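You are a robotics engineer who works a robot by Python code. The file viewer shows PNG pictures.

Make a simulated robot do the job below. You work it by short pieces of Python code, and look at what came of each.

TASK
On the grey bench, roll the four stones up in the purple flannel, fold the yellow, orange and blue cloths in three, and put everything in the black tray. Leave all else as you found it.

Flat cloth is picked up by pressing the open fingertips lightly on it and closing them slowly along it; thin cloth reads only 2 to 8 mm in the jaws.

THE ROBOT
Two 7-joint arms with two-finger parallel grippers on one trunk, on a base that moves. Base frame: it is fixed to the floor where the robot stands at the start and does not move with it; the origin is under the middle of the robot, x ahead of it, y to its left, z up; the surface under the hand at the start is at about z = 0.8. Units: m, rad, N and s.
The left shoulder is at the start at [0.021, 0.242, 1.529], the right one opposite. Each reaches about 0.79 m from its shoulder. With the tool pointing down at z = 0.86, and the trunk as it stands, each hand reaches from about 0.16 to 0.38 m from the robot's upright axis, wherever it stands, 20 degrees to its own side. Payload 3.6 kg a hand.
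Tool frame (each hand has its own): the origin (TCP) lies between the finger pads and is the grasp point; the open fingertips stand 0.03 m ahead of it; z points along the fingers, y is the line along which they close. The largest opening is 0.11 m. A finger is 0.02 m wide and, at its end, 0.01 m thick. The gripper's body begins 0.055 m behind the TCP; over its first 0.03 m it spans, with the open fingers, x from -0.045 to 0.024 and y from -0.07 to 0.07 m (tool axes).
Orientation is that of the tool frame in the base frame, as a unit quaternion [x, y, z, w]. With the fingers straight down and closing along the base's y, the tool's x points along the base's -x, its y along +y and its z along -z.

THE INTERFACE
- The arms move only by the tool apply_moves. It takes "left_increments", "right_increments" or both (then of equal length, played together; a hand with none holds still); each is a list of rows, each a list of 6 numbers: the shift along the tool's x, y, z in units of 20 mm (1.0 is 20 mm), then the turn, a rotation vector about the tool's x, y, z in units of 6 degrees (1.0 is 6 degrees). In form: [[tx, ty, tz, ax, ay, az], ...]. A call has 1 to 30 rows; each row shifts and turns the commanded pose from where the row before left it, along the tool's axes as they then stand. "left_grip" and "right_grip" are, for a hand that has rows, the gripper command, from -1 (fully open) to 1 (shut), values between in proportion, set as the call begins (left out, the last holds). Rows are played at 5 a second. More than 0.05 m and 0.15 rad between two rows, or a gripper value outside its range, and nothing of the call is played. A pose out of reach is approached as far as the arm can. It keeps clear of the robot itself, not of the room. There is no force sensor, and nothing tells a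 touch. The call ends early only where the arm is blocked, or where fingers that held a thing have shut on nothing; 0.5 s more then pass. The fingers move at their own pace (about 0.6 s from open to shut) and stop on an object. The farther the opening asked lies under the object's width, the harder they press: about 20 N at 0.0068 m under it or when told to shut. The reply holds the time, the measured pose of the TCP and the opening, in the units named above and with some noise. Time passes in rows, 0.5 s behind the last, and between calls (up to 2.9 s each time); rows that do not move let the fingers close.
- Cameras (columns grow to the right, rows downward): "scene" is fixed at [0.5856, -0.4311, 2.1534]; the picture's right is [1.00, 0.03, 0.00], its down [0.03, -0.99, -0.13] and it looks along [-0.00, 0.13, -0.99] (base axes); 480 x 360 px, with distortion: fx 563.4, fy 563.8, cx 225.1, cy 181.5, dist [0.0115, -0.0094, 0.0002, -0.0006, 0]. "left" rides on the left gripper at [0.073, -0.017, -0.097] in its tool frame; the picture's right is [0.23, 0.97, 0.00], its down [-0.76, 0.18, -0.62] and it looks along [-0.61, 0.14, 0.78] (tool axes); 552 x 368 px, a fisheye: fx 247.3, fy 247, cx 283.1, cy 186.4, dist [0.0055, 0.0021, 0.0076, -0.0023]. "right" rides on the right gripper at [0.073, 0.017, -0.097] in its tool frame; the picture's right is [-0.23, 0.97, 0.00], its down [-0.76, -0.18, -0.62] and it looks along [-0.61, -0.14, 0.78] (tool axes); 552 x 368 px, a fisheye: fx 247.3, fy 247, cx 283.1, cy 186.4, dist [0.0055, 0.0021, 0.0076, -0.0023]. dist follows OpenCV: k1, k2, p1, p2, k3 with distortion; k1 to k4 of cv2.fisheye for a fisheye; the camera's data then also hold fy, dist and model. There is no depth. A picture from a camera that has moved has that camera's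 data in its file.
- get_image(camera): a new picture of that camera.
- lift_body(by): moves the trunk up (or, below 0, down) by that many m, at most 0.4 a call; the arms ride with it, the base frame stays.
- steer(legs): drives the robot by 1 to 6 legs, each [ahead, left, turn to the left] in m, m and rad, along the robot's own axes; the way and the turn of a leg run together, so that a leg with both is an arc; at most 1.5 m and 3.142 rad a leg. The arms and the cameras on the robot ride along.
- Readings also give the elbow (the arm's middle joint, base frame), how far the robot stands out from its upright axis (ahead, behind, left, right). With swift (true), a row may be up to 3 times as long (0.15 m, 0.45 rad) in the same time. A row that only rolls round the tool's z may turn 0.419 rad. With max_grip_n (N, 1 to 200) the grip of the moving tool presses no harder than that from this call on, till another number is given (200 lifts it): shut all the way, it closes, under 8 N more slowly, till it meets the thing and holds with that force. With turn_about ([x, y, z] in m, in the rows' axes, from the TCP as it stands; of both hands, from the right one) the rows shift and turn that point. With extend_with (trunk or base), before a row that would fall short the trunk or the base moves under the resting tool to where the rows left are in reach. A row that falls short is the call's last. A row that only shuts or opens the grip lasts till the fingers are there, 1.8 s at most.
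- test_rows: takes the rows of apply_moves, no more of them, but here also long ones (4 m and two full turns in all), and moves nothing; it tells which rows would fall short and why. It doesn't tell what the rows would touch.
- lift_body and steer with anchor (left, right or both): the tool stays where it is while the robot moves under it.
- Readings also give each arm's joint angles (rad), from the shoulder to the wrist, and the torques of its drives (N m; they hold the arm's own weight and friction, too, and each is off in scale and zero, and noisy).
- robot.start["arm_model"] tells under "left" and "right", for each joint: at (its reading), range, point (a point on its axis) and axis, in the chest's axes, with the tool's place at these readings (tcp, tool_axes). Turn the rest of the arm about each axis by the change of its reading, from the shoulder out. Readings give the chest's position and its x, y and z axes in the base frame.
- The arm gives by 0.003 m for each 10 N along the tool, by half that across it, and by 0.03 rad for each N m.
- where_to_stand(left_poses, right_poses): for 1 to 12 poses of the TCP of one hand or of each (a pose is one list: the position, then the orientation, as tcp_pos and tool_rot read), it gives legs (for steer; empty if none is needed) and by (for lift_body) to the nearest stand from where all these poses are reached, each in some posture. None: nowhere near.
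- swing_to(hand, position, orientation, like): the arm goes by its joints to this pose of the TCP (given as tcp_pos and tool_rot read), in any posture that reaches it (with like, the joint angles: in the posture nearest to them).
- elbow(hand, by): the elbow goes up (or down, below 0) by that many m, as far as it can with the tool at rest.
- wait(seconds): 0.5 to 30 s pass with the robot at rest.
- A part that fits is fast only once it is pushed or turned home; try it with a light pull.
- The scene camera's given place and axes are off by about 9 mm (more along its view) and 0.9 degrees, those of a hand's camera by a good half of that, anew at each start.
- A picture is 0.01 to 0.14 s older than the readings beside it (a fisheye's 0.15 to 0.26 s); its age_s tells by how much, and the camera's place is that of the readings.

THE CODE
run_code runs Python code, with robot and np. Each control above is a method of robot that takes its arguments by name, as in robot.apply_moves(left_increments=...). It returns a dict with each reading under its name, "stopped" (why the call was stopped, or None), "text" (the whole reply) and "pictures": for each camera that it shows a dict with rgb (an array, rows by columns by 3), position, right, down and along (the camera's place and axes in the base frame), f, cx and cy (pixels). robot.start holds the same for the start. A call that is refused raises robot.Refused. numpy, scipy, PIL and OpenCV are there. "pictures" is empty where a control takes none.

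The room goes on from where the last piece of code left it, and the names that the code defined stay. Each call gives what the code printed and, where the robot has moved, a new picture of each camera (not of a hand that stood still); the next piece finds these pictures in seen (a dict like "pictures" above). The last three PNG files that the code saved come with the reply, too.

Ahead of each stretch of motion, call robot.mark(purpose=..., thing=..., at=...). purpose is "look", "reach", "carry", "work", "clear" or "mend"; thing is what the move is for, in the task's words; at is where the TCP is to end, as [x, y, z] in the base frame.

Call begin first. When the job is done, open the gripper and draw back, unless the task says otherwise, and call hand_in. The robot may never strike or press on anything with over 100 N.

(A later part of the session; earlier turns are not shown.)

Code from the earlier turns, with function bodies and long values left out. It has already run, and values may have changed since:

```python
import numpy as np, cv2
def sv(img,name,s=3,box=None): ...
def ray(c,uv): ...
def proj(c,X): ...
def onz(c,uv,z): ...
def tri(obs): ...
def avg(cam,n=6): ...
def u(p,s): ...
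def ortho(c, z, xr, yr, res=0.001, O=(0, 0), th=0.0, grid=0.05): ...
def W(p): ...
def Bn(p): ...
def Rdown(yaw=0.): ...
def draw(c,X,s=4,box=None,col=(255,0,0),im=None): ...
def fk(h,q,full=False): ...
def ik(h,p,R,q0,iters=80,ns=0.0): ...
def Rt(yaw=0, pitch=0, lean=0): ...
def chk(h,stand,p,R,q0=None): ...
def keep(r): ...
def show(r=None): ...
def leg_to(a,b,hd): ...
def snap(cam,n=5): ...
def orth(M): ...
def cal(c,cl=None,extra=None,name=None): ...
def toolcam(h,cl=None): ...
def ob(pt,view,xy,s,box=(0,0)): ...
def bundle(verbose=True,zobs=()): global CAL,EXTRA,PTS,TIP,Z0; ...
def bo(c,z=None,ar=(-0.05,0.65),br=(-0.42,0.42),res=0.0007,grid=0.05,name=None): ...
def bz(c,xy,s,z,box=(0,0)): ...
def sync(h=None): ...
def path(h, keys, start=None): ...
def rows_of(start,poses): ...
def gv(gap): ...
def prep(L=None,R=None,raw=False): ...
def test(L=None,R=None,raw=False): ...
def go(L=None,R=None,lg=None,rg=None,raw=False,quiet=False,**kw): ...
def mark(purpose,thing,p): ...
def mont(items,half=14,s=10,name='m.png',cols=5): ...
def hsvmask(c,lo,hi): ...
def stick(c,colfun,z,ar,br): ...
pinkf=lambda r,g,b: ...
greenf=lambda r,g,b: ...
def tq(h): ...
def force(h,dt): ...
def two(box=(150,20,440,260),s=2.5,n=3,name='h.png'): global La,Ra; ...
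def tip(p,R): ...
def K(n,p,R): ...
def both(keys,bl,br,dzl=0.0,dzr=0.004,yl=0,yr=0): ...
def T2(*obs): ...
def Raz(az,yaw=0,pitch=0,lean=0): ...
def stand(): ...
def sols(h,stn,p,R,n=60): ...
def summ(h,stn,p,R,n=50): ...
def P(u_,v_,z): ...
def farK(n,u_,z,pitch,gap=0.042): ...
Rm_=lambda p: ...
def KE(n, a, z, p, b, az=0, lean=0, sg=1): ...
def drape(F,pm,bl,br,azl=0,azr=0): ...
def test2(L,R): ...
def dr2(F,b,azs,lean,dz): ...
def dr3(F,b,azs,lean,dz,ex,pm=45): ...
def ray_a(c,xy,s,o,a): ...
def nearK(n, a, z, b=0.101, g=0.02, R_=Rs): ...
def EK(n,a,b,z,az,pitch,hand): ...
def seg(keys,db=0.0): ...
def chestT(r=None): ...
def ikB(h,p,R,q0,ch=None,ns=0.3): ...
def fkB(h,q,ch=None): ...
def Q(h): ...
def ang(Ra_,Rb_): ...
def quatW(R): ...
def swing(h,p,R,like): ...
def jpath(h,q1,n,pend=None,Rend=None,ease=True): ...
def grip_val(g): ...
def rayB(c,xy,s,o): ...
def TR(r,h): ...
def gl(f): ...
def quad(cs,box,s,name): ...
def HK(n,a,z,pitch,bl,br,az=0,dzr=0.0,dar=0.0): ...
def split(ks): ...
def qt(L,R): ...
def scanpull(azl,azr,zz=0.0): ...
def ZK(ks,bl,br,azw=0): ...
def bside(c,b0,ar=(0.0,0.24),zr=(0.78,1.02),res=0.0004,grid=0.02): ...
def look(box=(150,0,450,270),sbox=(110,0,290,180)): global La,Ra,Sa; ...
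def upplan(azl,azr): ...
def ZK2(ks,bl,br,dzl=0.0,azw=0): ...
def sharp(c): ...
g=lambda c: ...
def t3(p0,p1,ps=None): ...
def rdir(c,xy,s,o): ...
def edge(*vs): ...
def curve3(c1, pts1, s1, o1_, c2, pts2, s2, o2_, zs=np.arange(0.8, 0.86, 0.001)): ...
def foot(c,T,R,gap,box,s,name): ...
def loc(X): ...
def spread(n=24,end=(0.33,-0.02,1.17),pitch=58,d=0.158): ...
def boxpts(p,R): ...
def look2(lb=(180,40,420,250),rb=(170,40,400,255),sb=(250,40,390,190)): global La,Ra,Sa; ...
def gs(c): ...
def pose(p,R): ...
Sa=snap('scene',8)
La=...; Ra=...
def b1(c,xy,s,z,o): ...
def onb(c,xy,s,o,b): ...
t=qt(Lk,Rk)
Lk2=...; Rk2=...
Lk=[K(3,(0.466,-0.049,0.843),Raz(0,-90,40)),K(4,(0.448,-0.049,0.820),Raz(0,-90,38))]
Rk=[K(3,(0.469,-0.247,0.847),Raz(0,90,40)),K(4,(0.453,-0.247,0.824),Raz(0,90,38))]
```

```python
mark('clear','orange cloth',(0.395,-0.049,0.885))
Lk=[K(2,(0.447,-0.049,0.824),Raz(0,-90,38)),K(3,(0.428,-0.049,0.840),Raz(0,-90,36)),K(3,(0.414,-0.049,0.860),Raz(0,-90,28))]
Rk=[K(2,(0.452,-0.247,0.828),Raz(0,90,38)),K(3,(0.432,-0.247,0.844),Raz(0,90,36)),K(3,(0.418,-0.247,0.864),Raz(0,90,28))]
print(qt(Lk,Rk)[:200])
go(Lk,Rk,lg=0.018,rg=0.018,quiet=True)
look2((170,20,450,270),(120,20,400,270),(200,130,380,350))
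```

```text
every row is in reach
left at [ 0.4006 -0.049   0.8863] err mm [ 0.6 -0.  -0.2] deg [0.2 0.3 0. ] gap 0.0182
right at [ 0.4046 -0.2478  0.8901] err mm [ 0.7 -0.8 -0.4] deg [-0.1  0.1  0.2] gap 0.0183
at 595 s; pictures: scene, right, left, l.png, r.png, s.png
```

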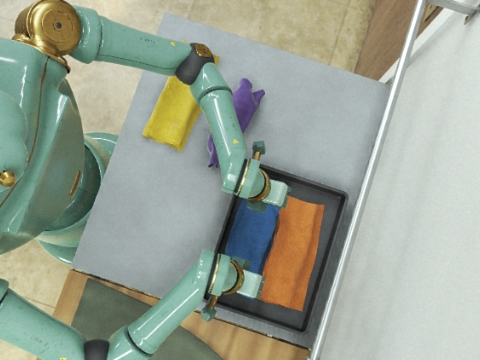

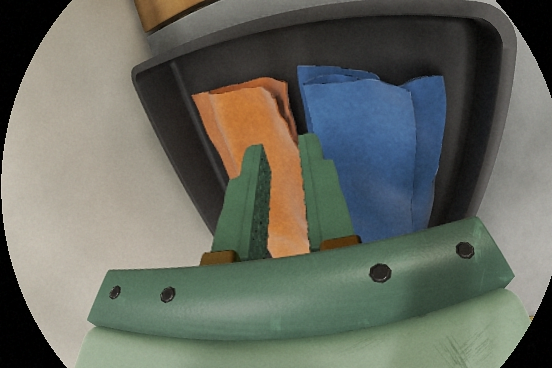

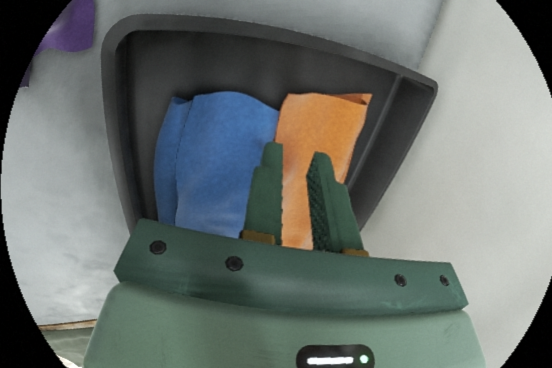

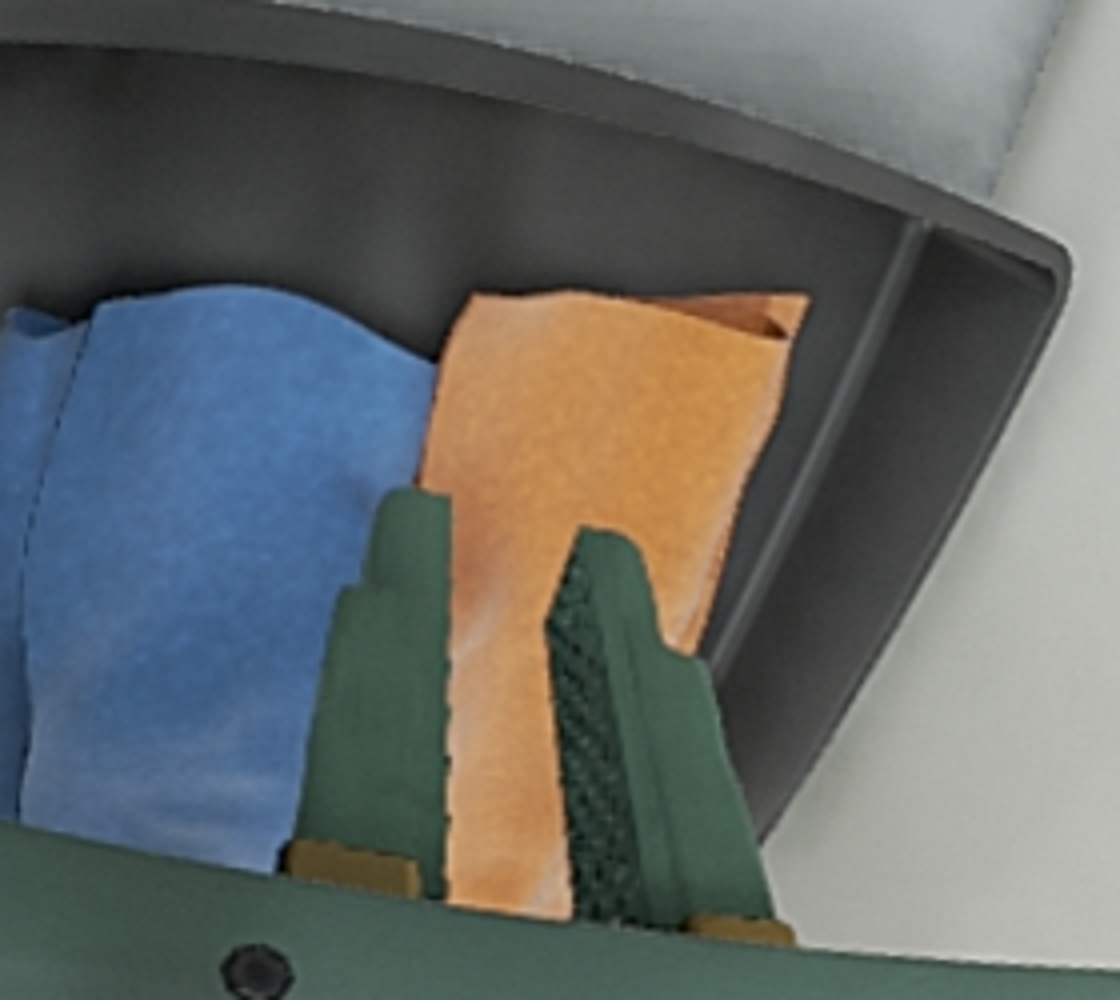

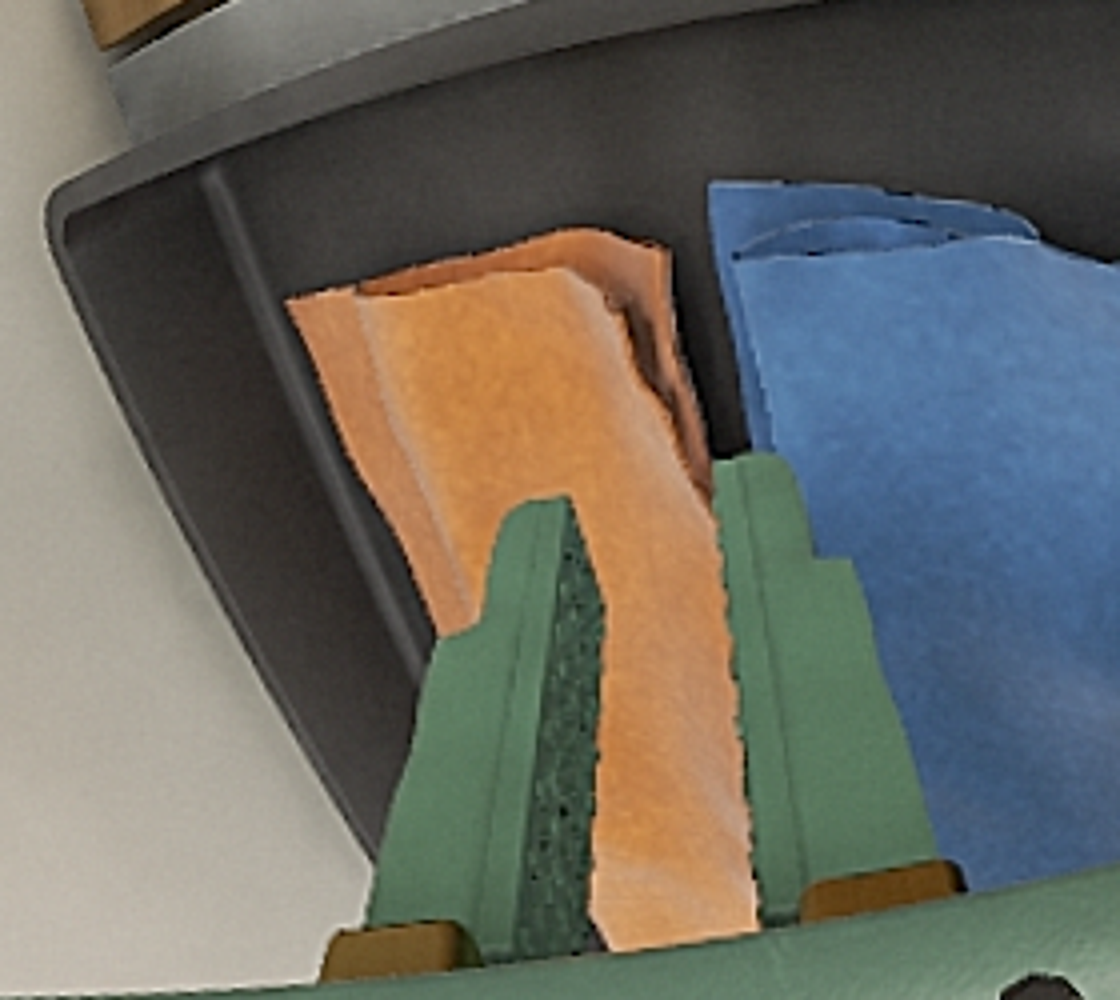

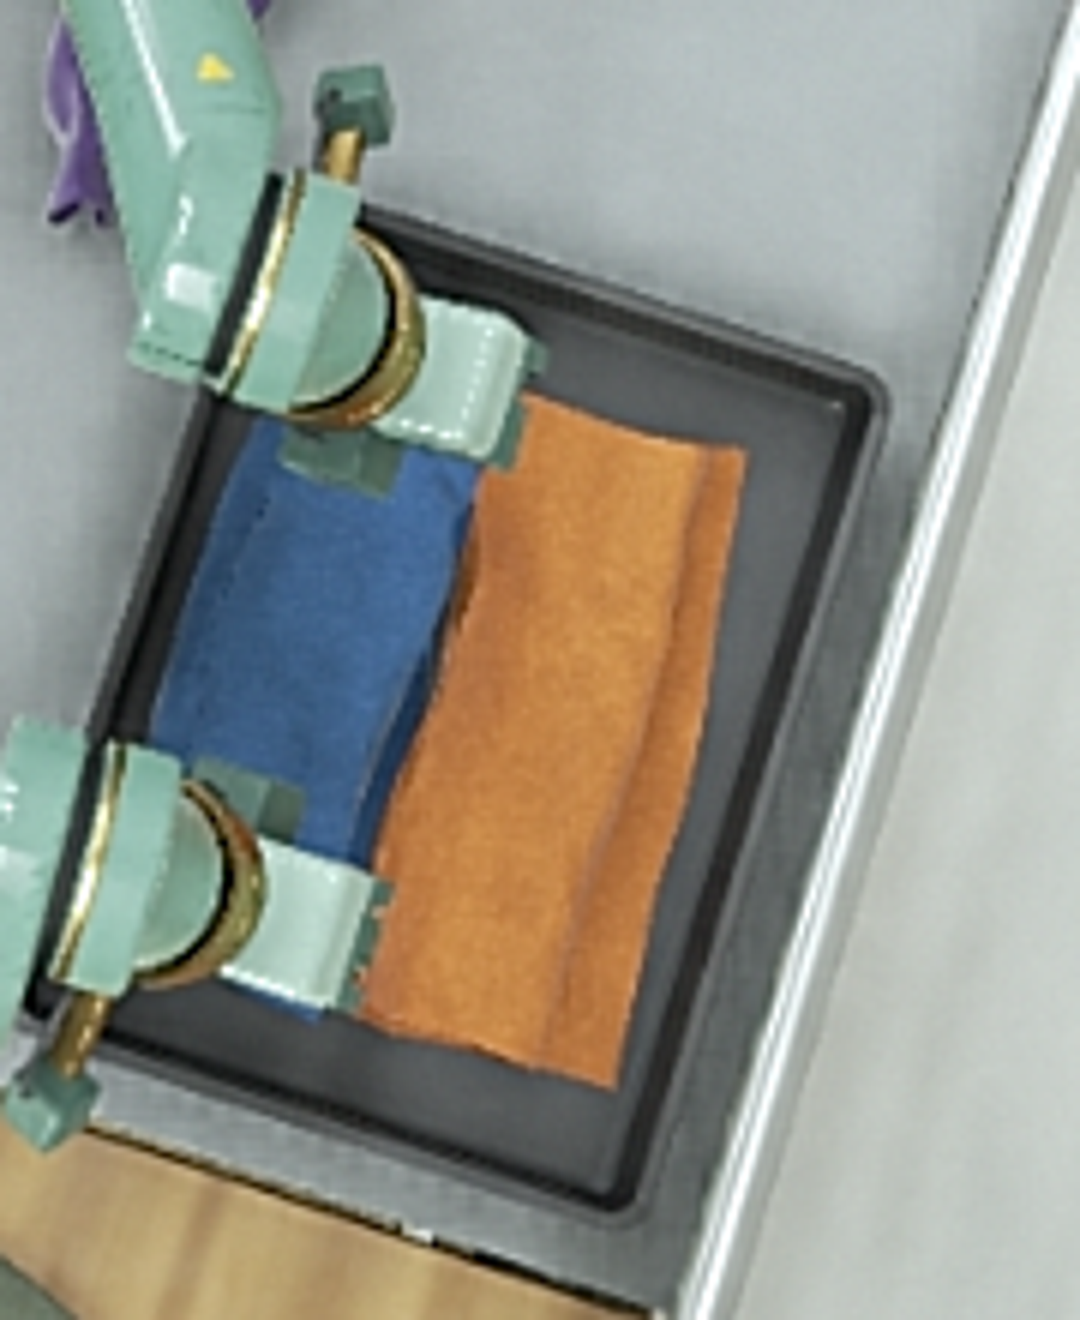

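```python
print('R hem corner',T2((Ra,(612,298),4,(120,20)),(Sa,(360,1017),6,(200,130))))
print('R fold2 corner',T2((Ra,(356,292),4,(120,20)),(Sa,(535,1068),6,(200,130))))
print('R bottom hem',T2((Ra,(287,300),4,(120,20)),(Sa,(614,1086),6,(200,130))))
print('L hem corner',T2((La,(470,296),4,(170,20)),(Sa,(527,396),6,(200,130))))
print('L fold2',T2((La,(790,338),4,(170,20)),(Sa,(703,445),6,(200,130))))
m3=bo(gs(Sa),0.812,(0.30,0.58),(-0.33,0.03),0.0004,0.02,name='m3.png')
m1=bo(gs(Sa),0.812,(0.0,0.34),(-0.06,0.30),0.0004,0.02,name='m1.png')
```

```text
R hem corner (array([ 0.4421, -0.2719,  0.8277]), [0.0024, 0.0024])
R fold2 corner (array([ 0.5157, -0.2728,  0.8139]), [0.0008, 0.0008])
R bottom hem (array([ 0.5484, -0.2711,  0.8072]), [0.0019, 0.0019])
L hem corner (array([ 0.4331, -0.0237,  0.8061]), [0.0038, 0.0038])
L fold2 (array([ 0.506 , -0.0213,  0.8206]), [0.0015, 0.0015])
at 595 s; pictures: m3.png, m1.png
```

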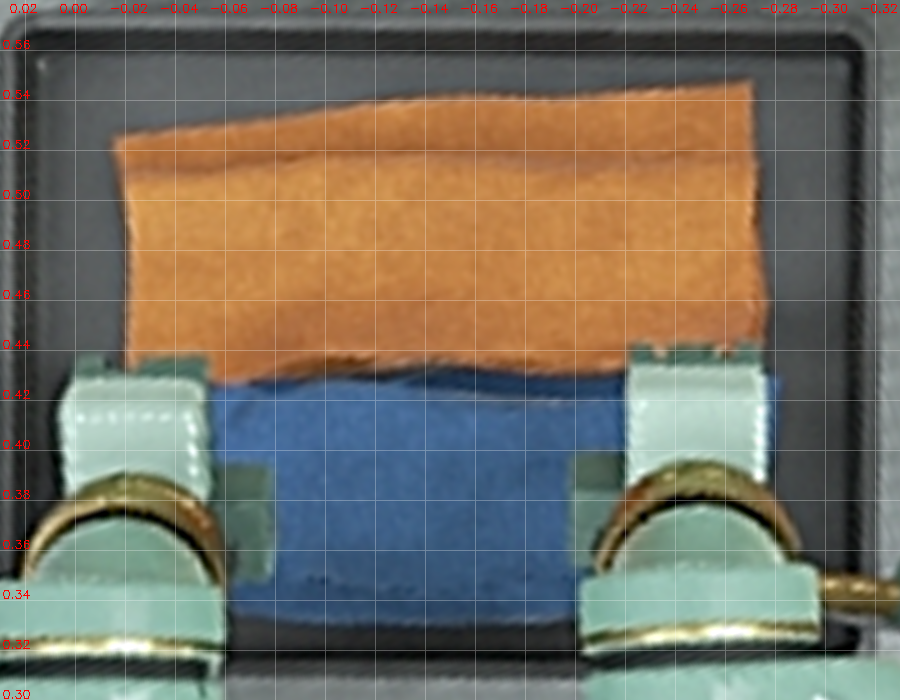

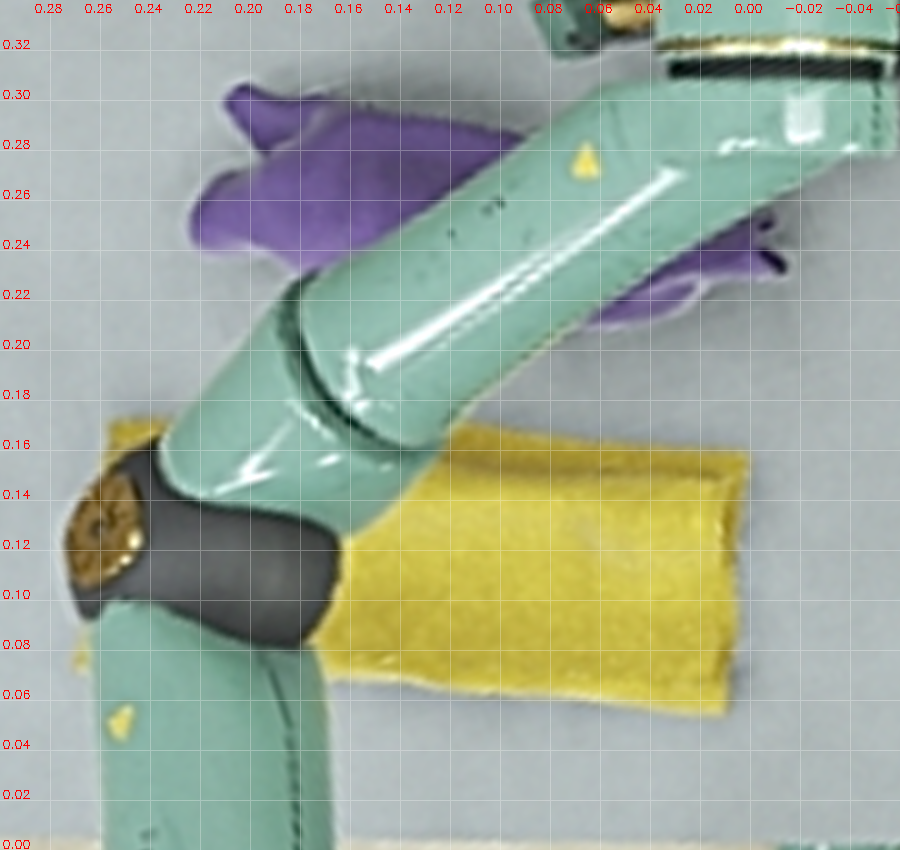

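```python
mark('reach','yellow cloth',(0.092,0.236,0.867))
Lk=[K(5,(0.360,-0.049,0.890),Raz(0,-90,12))]
Rk=[K(5,(0.352,-0.249,0.894),Raz(0,90,12))]
print(qt(Lk,Rk)[:200])
go(Lk,Rk,lg=0.053,rg=0.053,quiet=True)
r=keep(robot.steer(legs=[leg_to(-0.333,0.135,0)])); sync(); show()
Lk=[K(4,(0.140,0.237,0.874),Raz(-3,-90,7)),K(4,(0.094,0.236,0.838),Raz(-4,-90,5.5))]
Rk=[K(4,(0.128,0.037,0.878),Raz(-3,90,7)),K(4,(0.079,0.036,0.842),Raz(-4,90,5.5))]
t=qt(Lk,Rk); print(t[:500])
if 'every row' in t:
    go(Lk,Rk)
    La=snap('left',5); Ra=snap('right',5)
    foot(La,np.array([0.094,0.236,0.803]),Raz(-4,-90,5.5),0.053,(170,40,420,250),4,'l.png')
    foot(Ra,np.array([0.079,0.036,0.803]),Raz(-4,90,5.5),0.053,(150,40,400,250),4,'r.png')
```

```text
every row is in reach
left at [ 0.3542 -0.0487  0.9188] err mm [ 0.4  0.3 -0.5] deg [-0.  -0.1  0.1] gap 0.0532
right at [ 0.3465 -0.2497  0.9228] err mm [ 0.7 -0.7 -0.5] deg [-0.1 -0.1  0.2] gap 0.0533
left B [0.2245 0.2492 0.919 ] z [ 0.209  0.002 -0.978] y [0.978 0.01  0.209] gap 0.0532 q [1.26, 0.35, -0.96, 1.65, 1.79, -2.38, 0.31] elb [0.02 0.47 1.  ]
right B [0.2191 0.0489 0.9228] z [ 0.21   0.001 -0.978] y [-0.978 -0.012 -0.21 ] gap 0.0533 q [1.42, 0.4, -1.19, 1.66, 1.82, -2.16, 0.29] elb [ 0.04 -0.2   1.04]
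t 599.3 base [-0.336  0.137] 0.2 chest z 1.1383 out [0.6, 0.3, 0.4, 0.41] stopped None
every row is in reach
left at [0.0913 0.2353 0.8684] err mm [ 0.1 -0.9  0.5] deg [-0.   0.2  0.2] gap 0.0532
right at [0.076  0.036  0.8717] err mm [-0.1 -0.2 -0.2] deg [0.2 0.1 0.3] gap 0.0533
left B [0.0913 0.2353 0.8684] z [ 0.092 -0.007 -0.996] y [ 0.994 -0.065  0.092] gap 0.0532 q [1.16, 0.49, -1.16, 2.07, 1.93, -2.37, 0.62] elb [-0.    0.5   0.98]
right B [0.076  0.036  0.8717] z [ 0.094 -0.003 -0.996] y [-0.993  0.065 -0.094] gap 0.0533 q [1.34, 0.57, -1.36, 2.14, 1.9, -2.15, 0.74] elb [ 0.01 -0.25  1.02]
t 601.3 base [-0.336  0.137] 0.2 chest z 1.1381 out [0.48, 0.3, 0.43, 0.45] stopped None
at 601 s; pictures: scene, right, left, l.png, r.png
```

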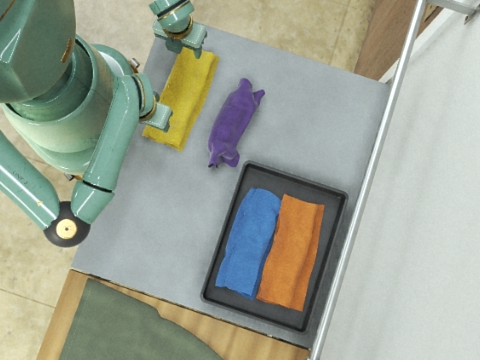

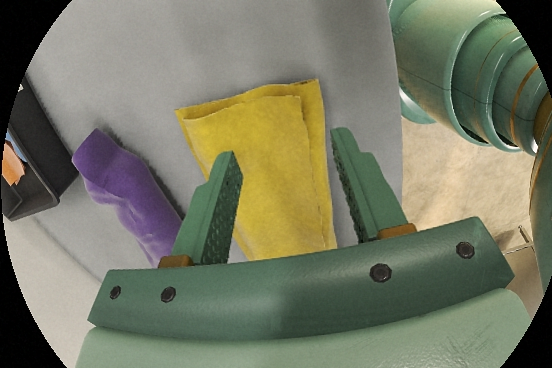

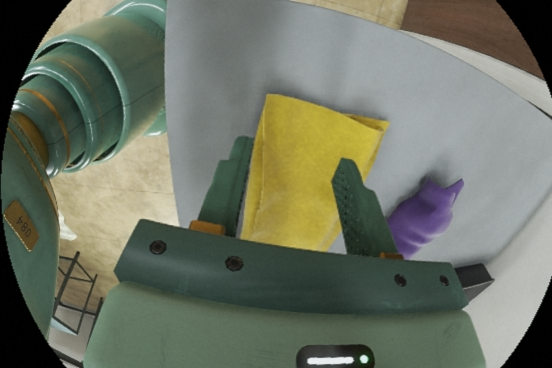

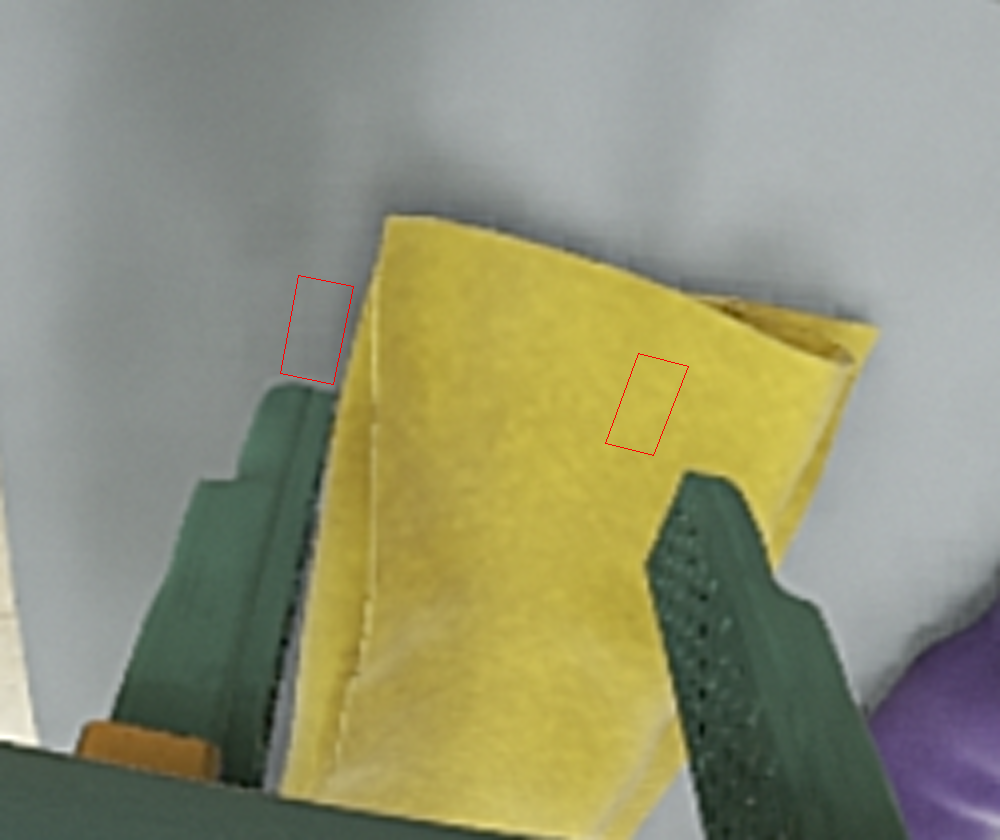

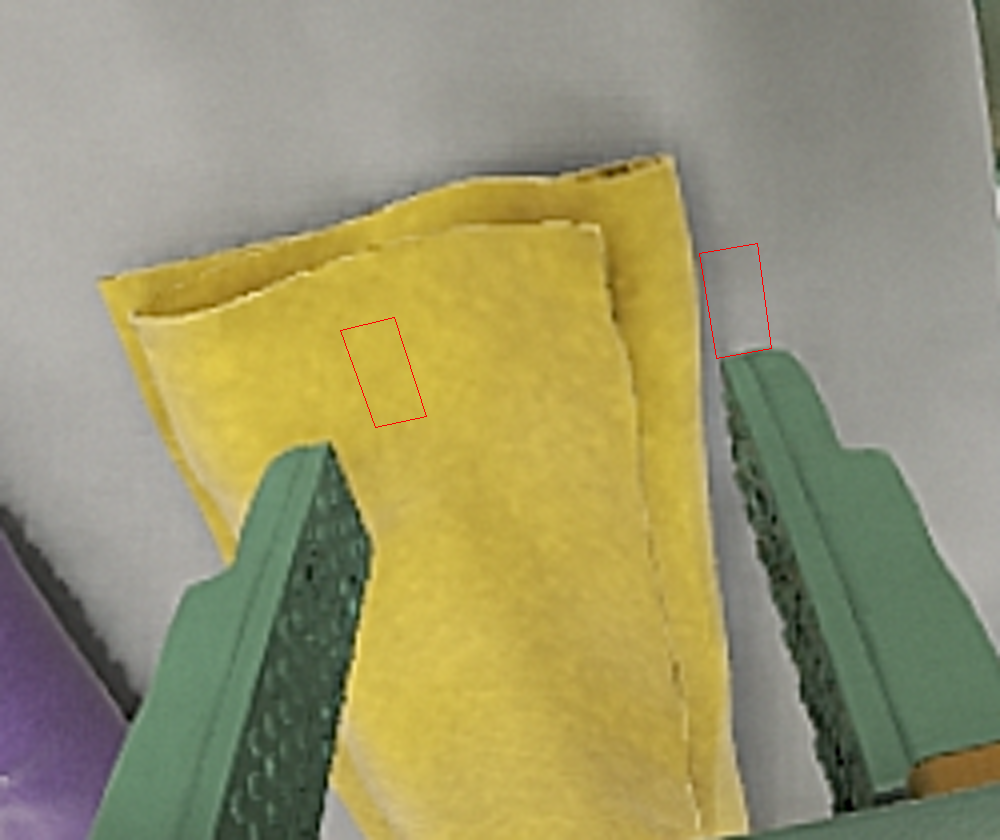

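```python
mark('reach','yellow cloth',(0.089,0.237,0.832))
Lk=[K(5,(0.092,0.237,0.8012),Raz(-4,-90,5.5))]
Rk=[K(5,(0.077,0.034,0.8045),Raz(-4,90,5.5))]
go(Lk,Rk,quiet=True)
look2((170,40,420,250),(150,40,400,250),(120,20,280,180))
```

```text
left at [0.0894 0.2368 0.8323] err mm [ 0.2 -0.4  1.2] deg [0.1 0.2 0.3] gap 0.053
right at [0.0744 0.0338 0.8354] err mm [ 0.3 -0.4  1. ] deg [0.1 0.2 0.1] gap 0.053
at 603 s; pictures: scene, right, left, l.png, r.png, s.png
```

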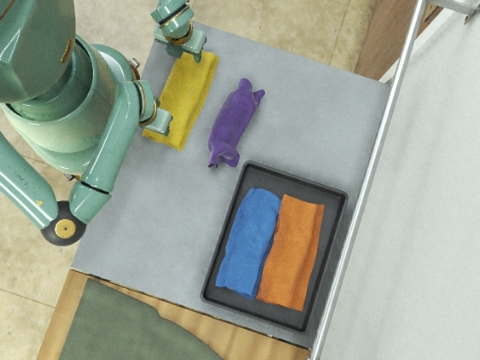

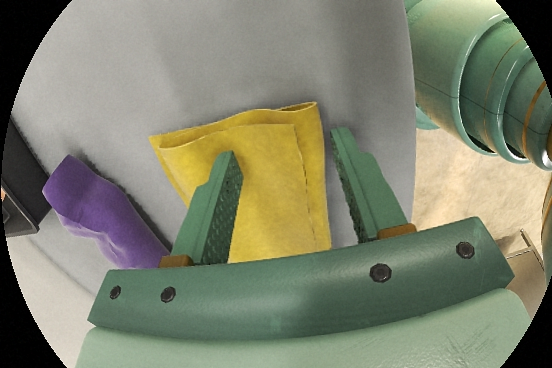

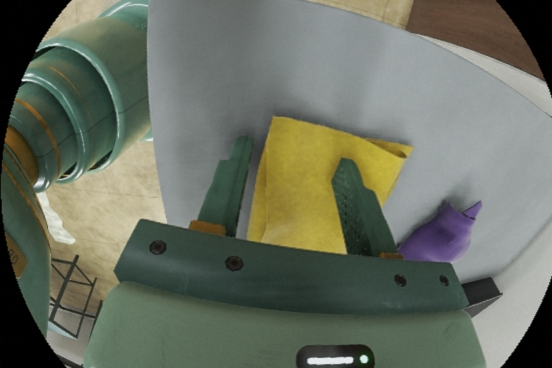

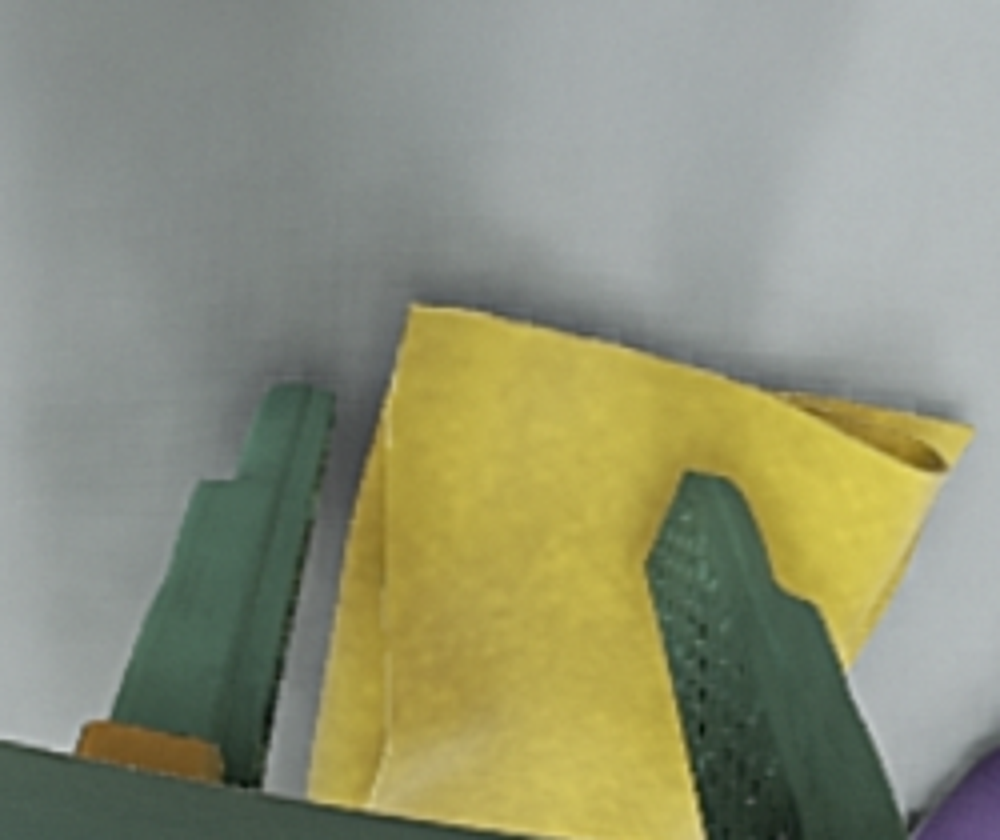

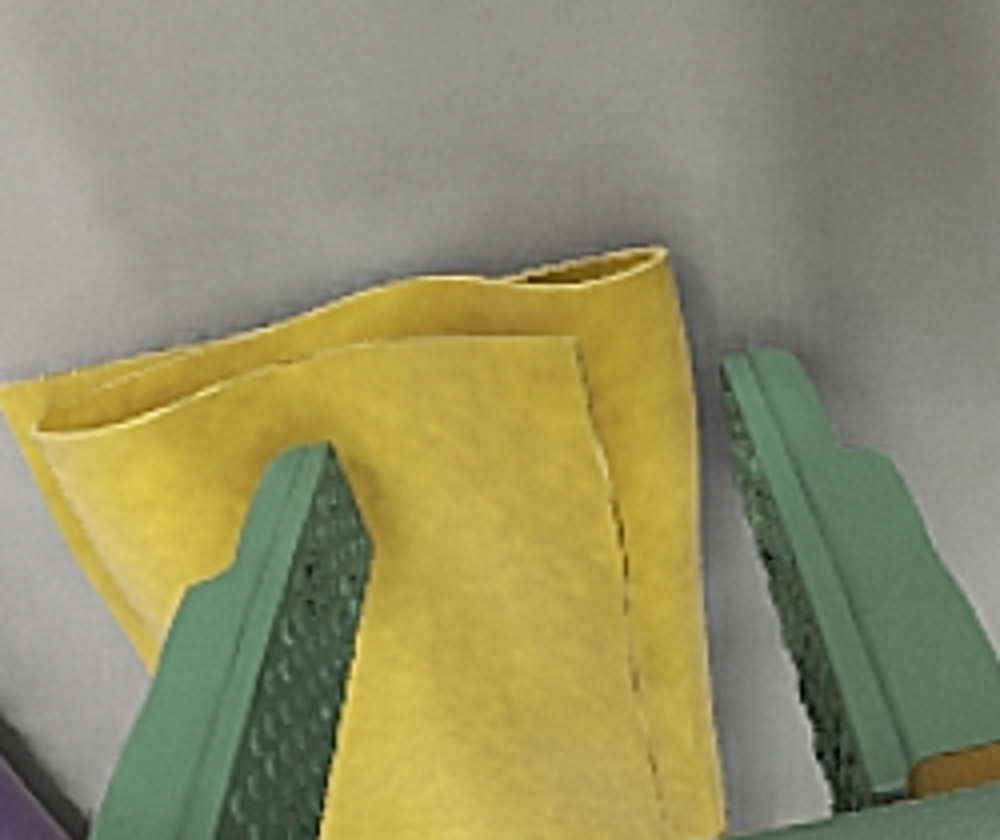

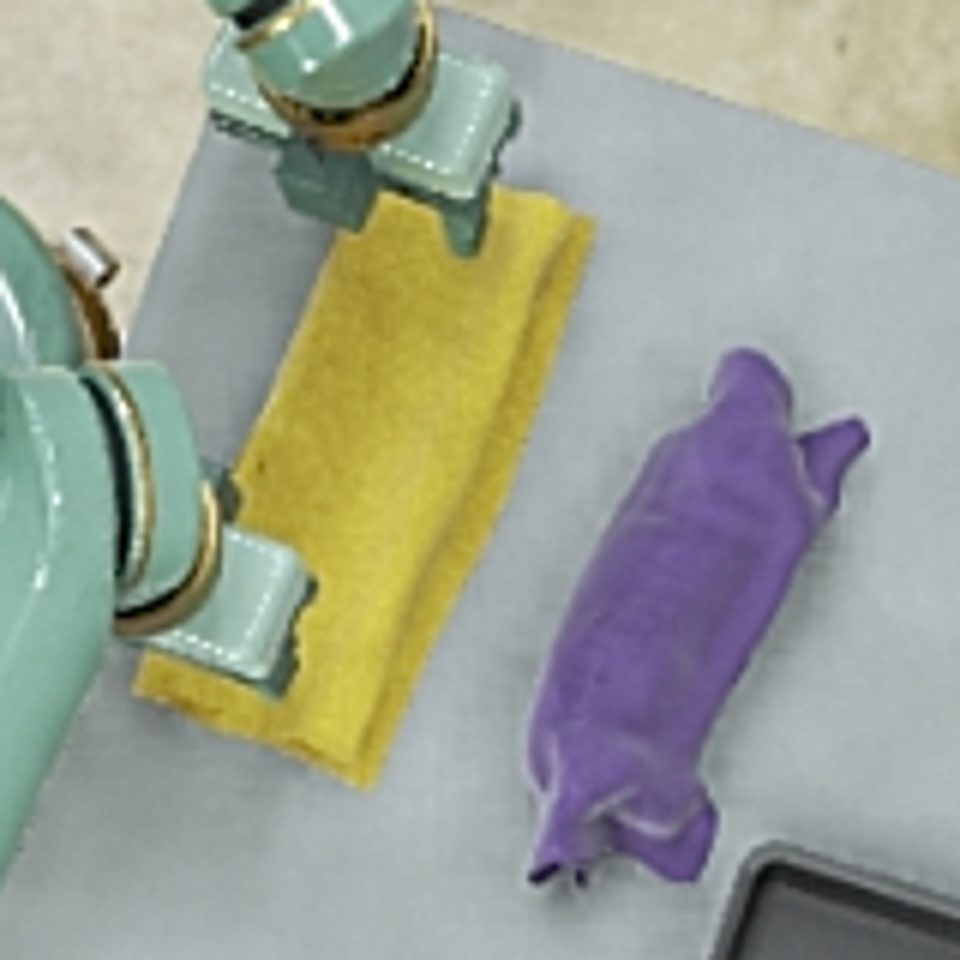

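```python
mark('reach','yellow cloth',(0.102,0.236,0.832))
Lk=[K(9,(0.106,0.236,0.8010),Raz(-4,-90,7.5)),(2,None,None)]
Rk=[K(9,(0.091,0.033,0.8043),Raz(-4,90,7.5)),(2,None,None)]
go(Lk,Rk,lg=0,rg=0,max_grip_n=7.9,quiet=True)
look2((170,40,420,250),(150,40,400,250),(120,20,280,180))
```

```text
left at [0.1024 0.2352 0.8323] err mm [ 0.3 -1.   1.6] deg [-0.1 -0.3 -0.2] gap 0.013
right at [0.087  0.0334 0.8362] err mm [-0.1  0.1  2.2] deg [ 0.1  0.1 -0.1] gap 0.0079
at 605 s; pictures: scene, right, left, l.png, r.png, s.png
```

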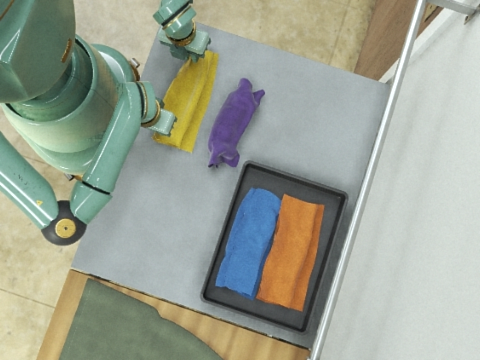

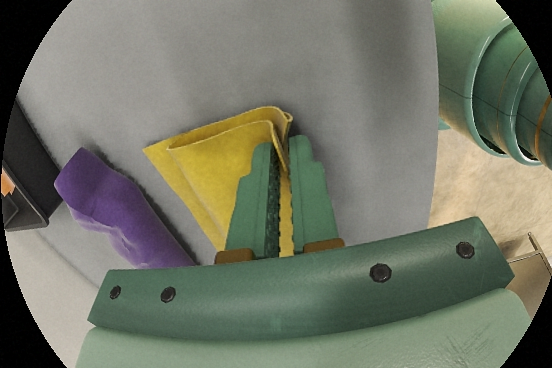

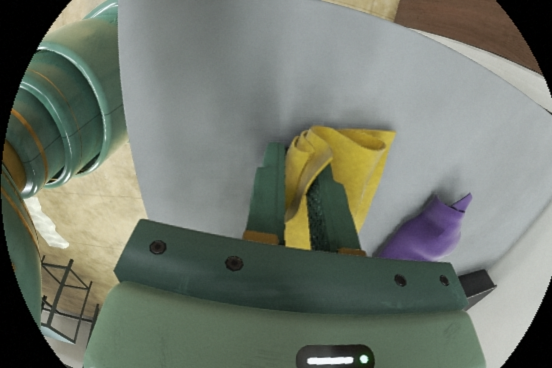

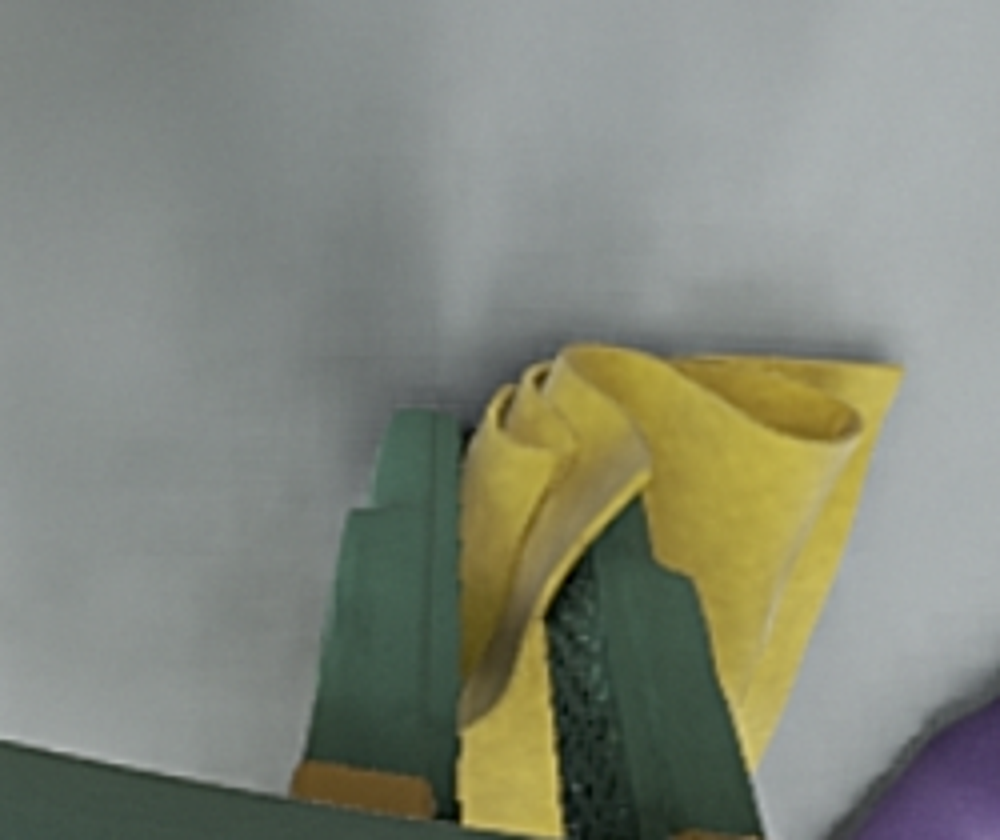

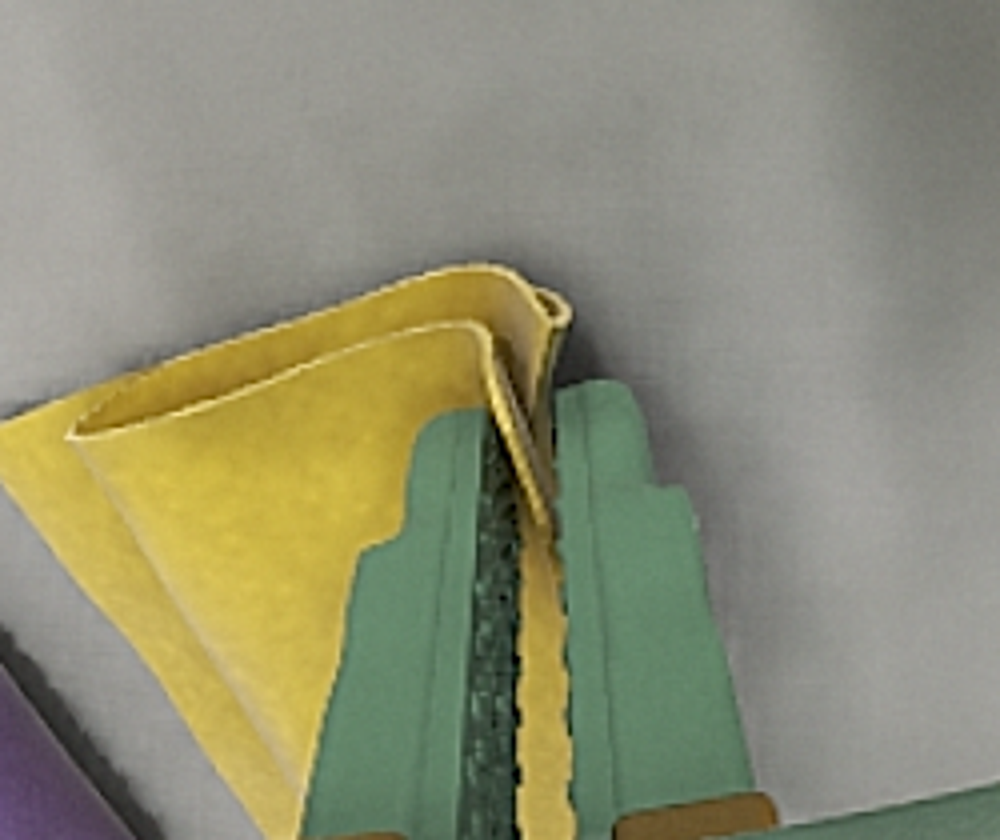

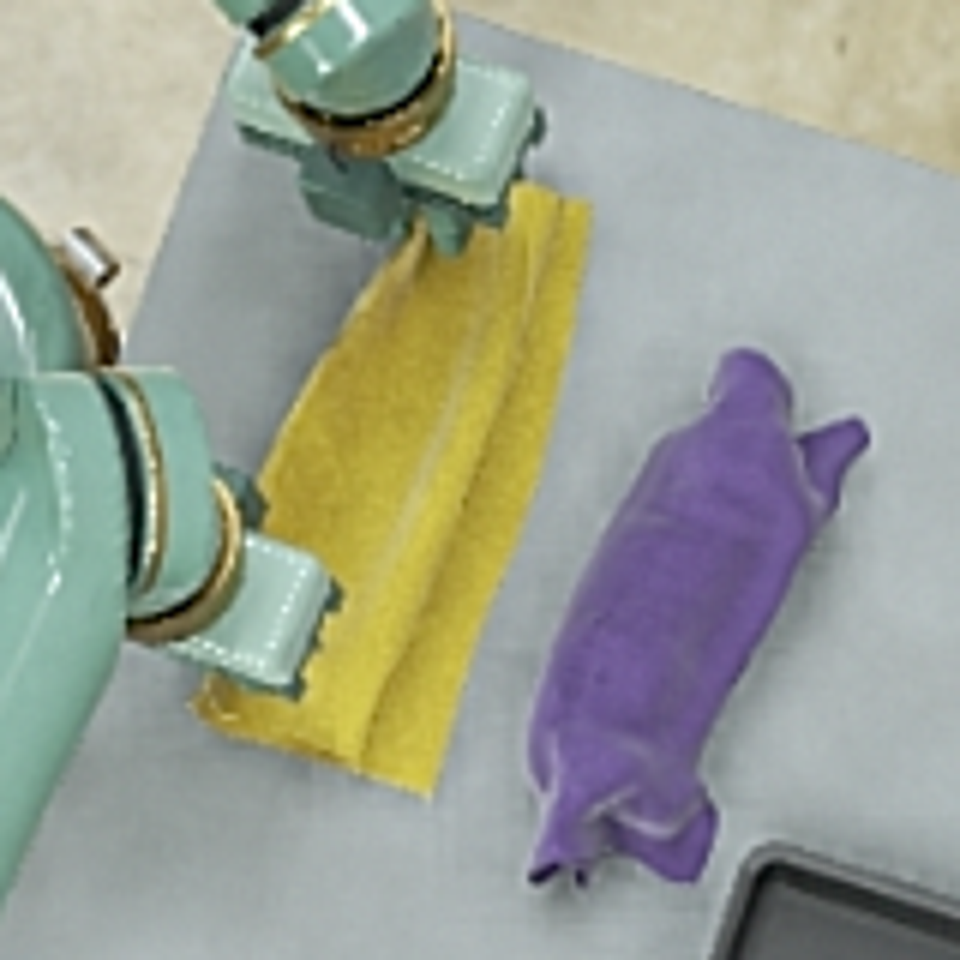

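```python
mark('carry','yellow cloth',(0.104,0.236,0.875))
Lk=[K(3,(0.108,0.236,0.8018),Raz(-4,-90,8)),K(6,(0.112,0.236,0.846),Raz(-2,-90,16))]
Rk=[K(3,(0.092,0.033,0.8050),Raz(-4,90,8)),K(6,(0.104,0.033,0.850),Raz(-2,90,16))]
print(qt(Lk,Rk)[:200])
go(Lk,Rk,lg=0,rg=0,max_grip_n=20,quiet=True)
look2((170,20,420,250),(150,20,400,250),(120,20,280,180))
```

```text
every row is in reach
left at [0.104  0.2356 0.8747] err mm [ 0.3 -0.7 -0.1] deg [ 0.2  0.2 -0.2] gap 0.0042
right at [0.0957 0.0328 0.8788] err mm [-0.  -0.5 -0. ] deg [ 0.2  0.2 -0.2] gap 0.0032
at 608 s; pictures: scene, right, left, l.png, r.png, s.png
```

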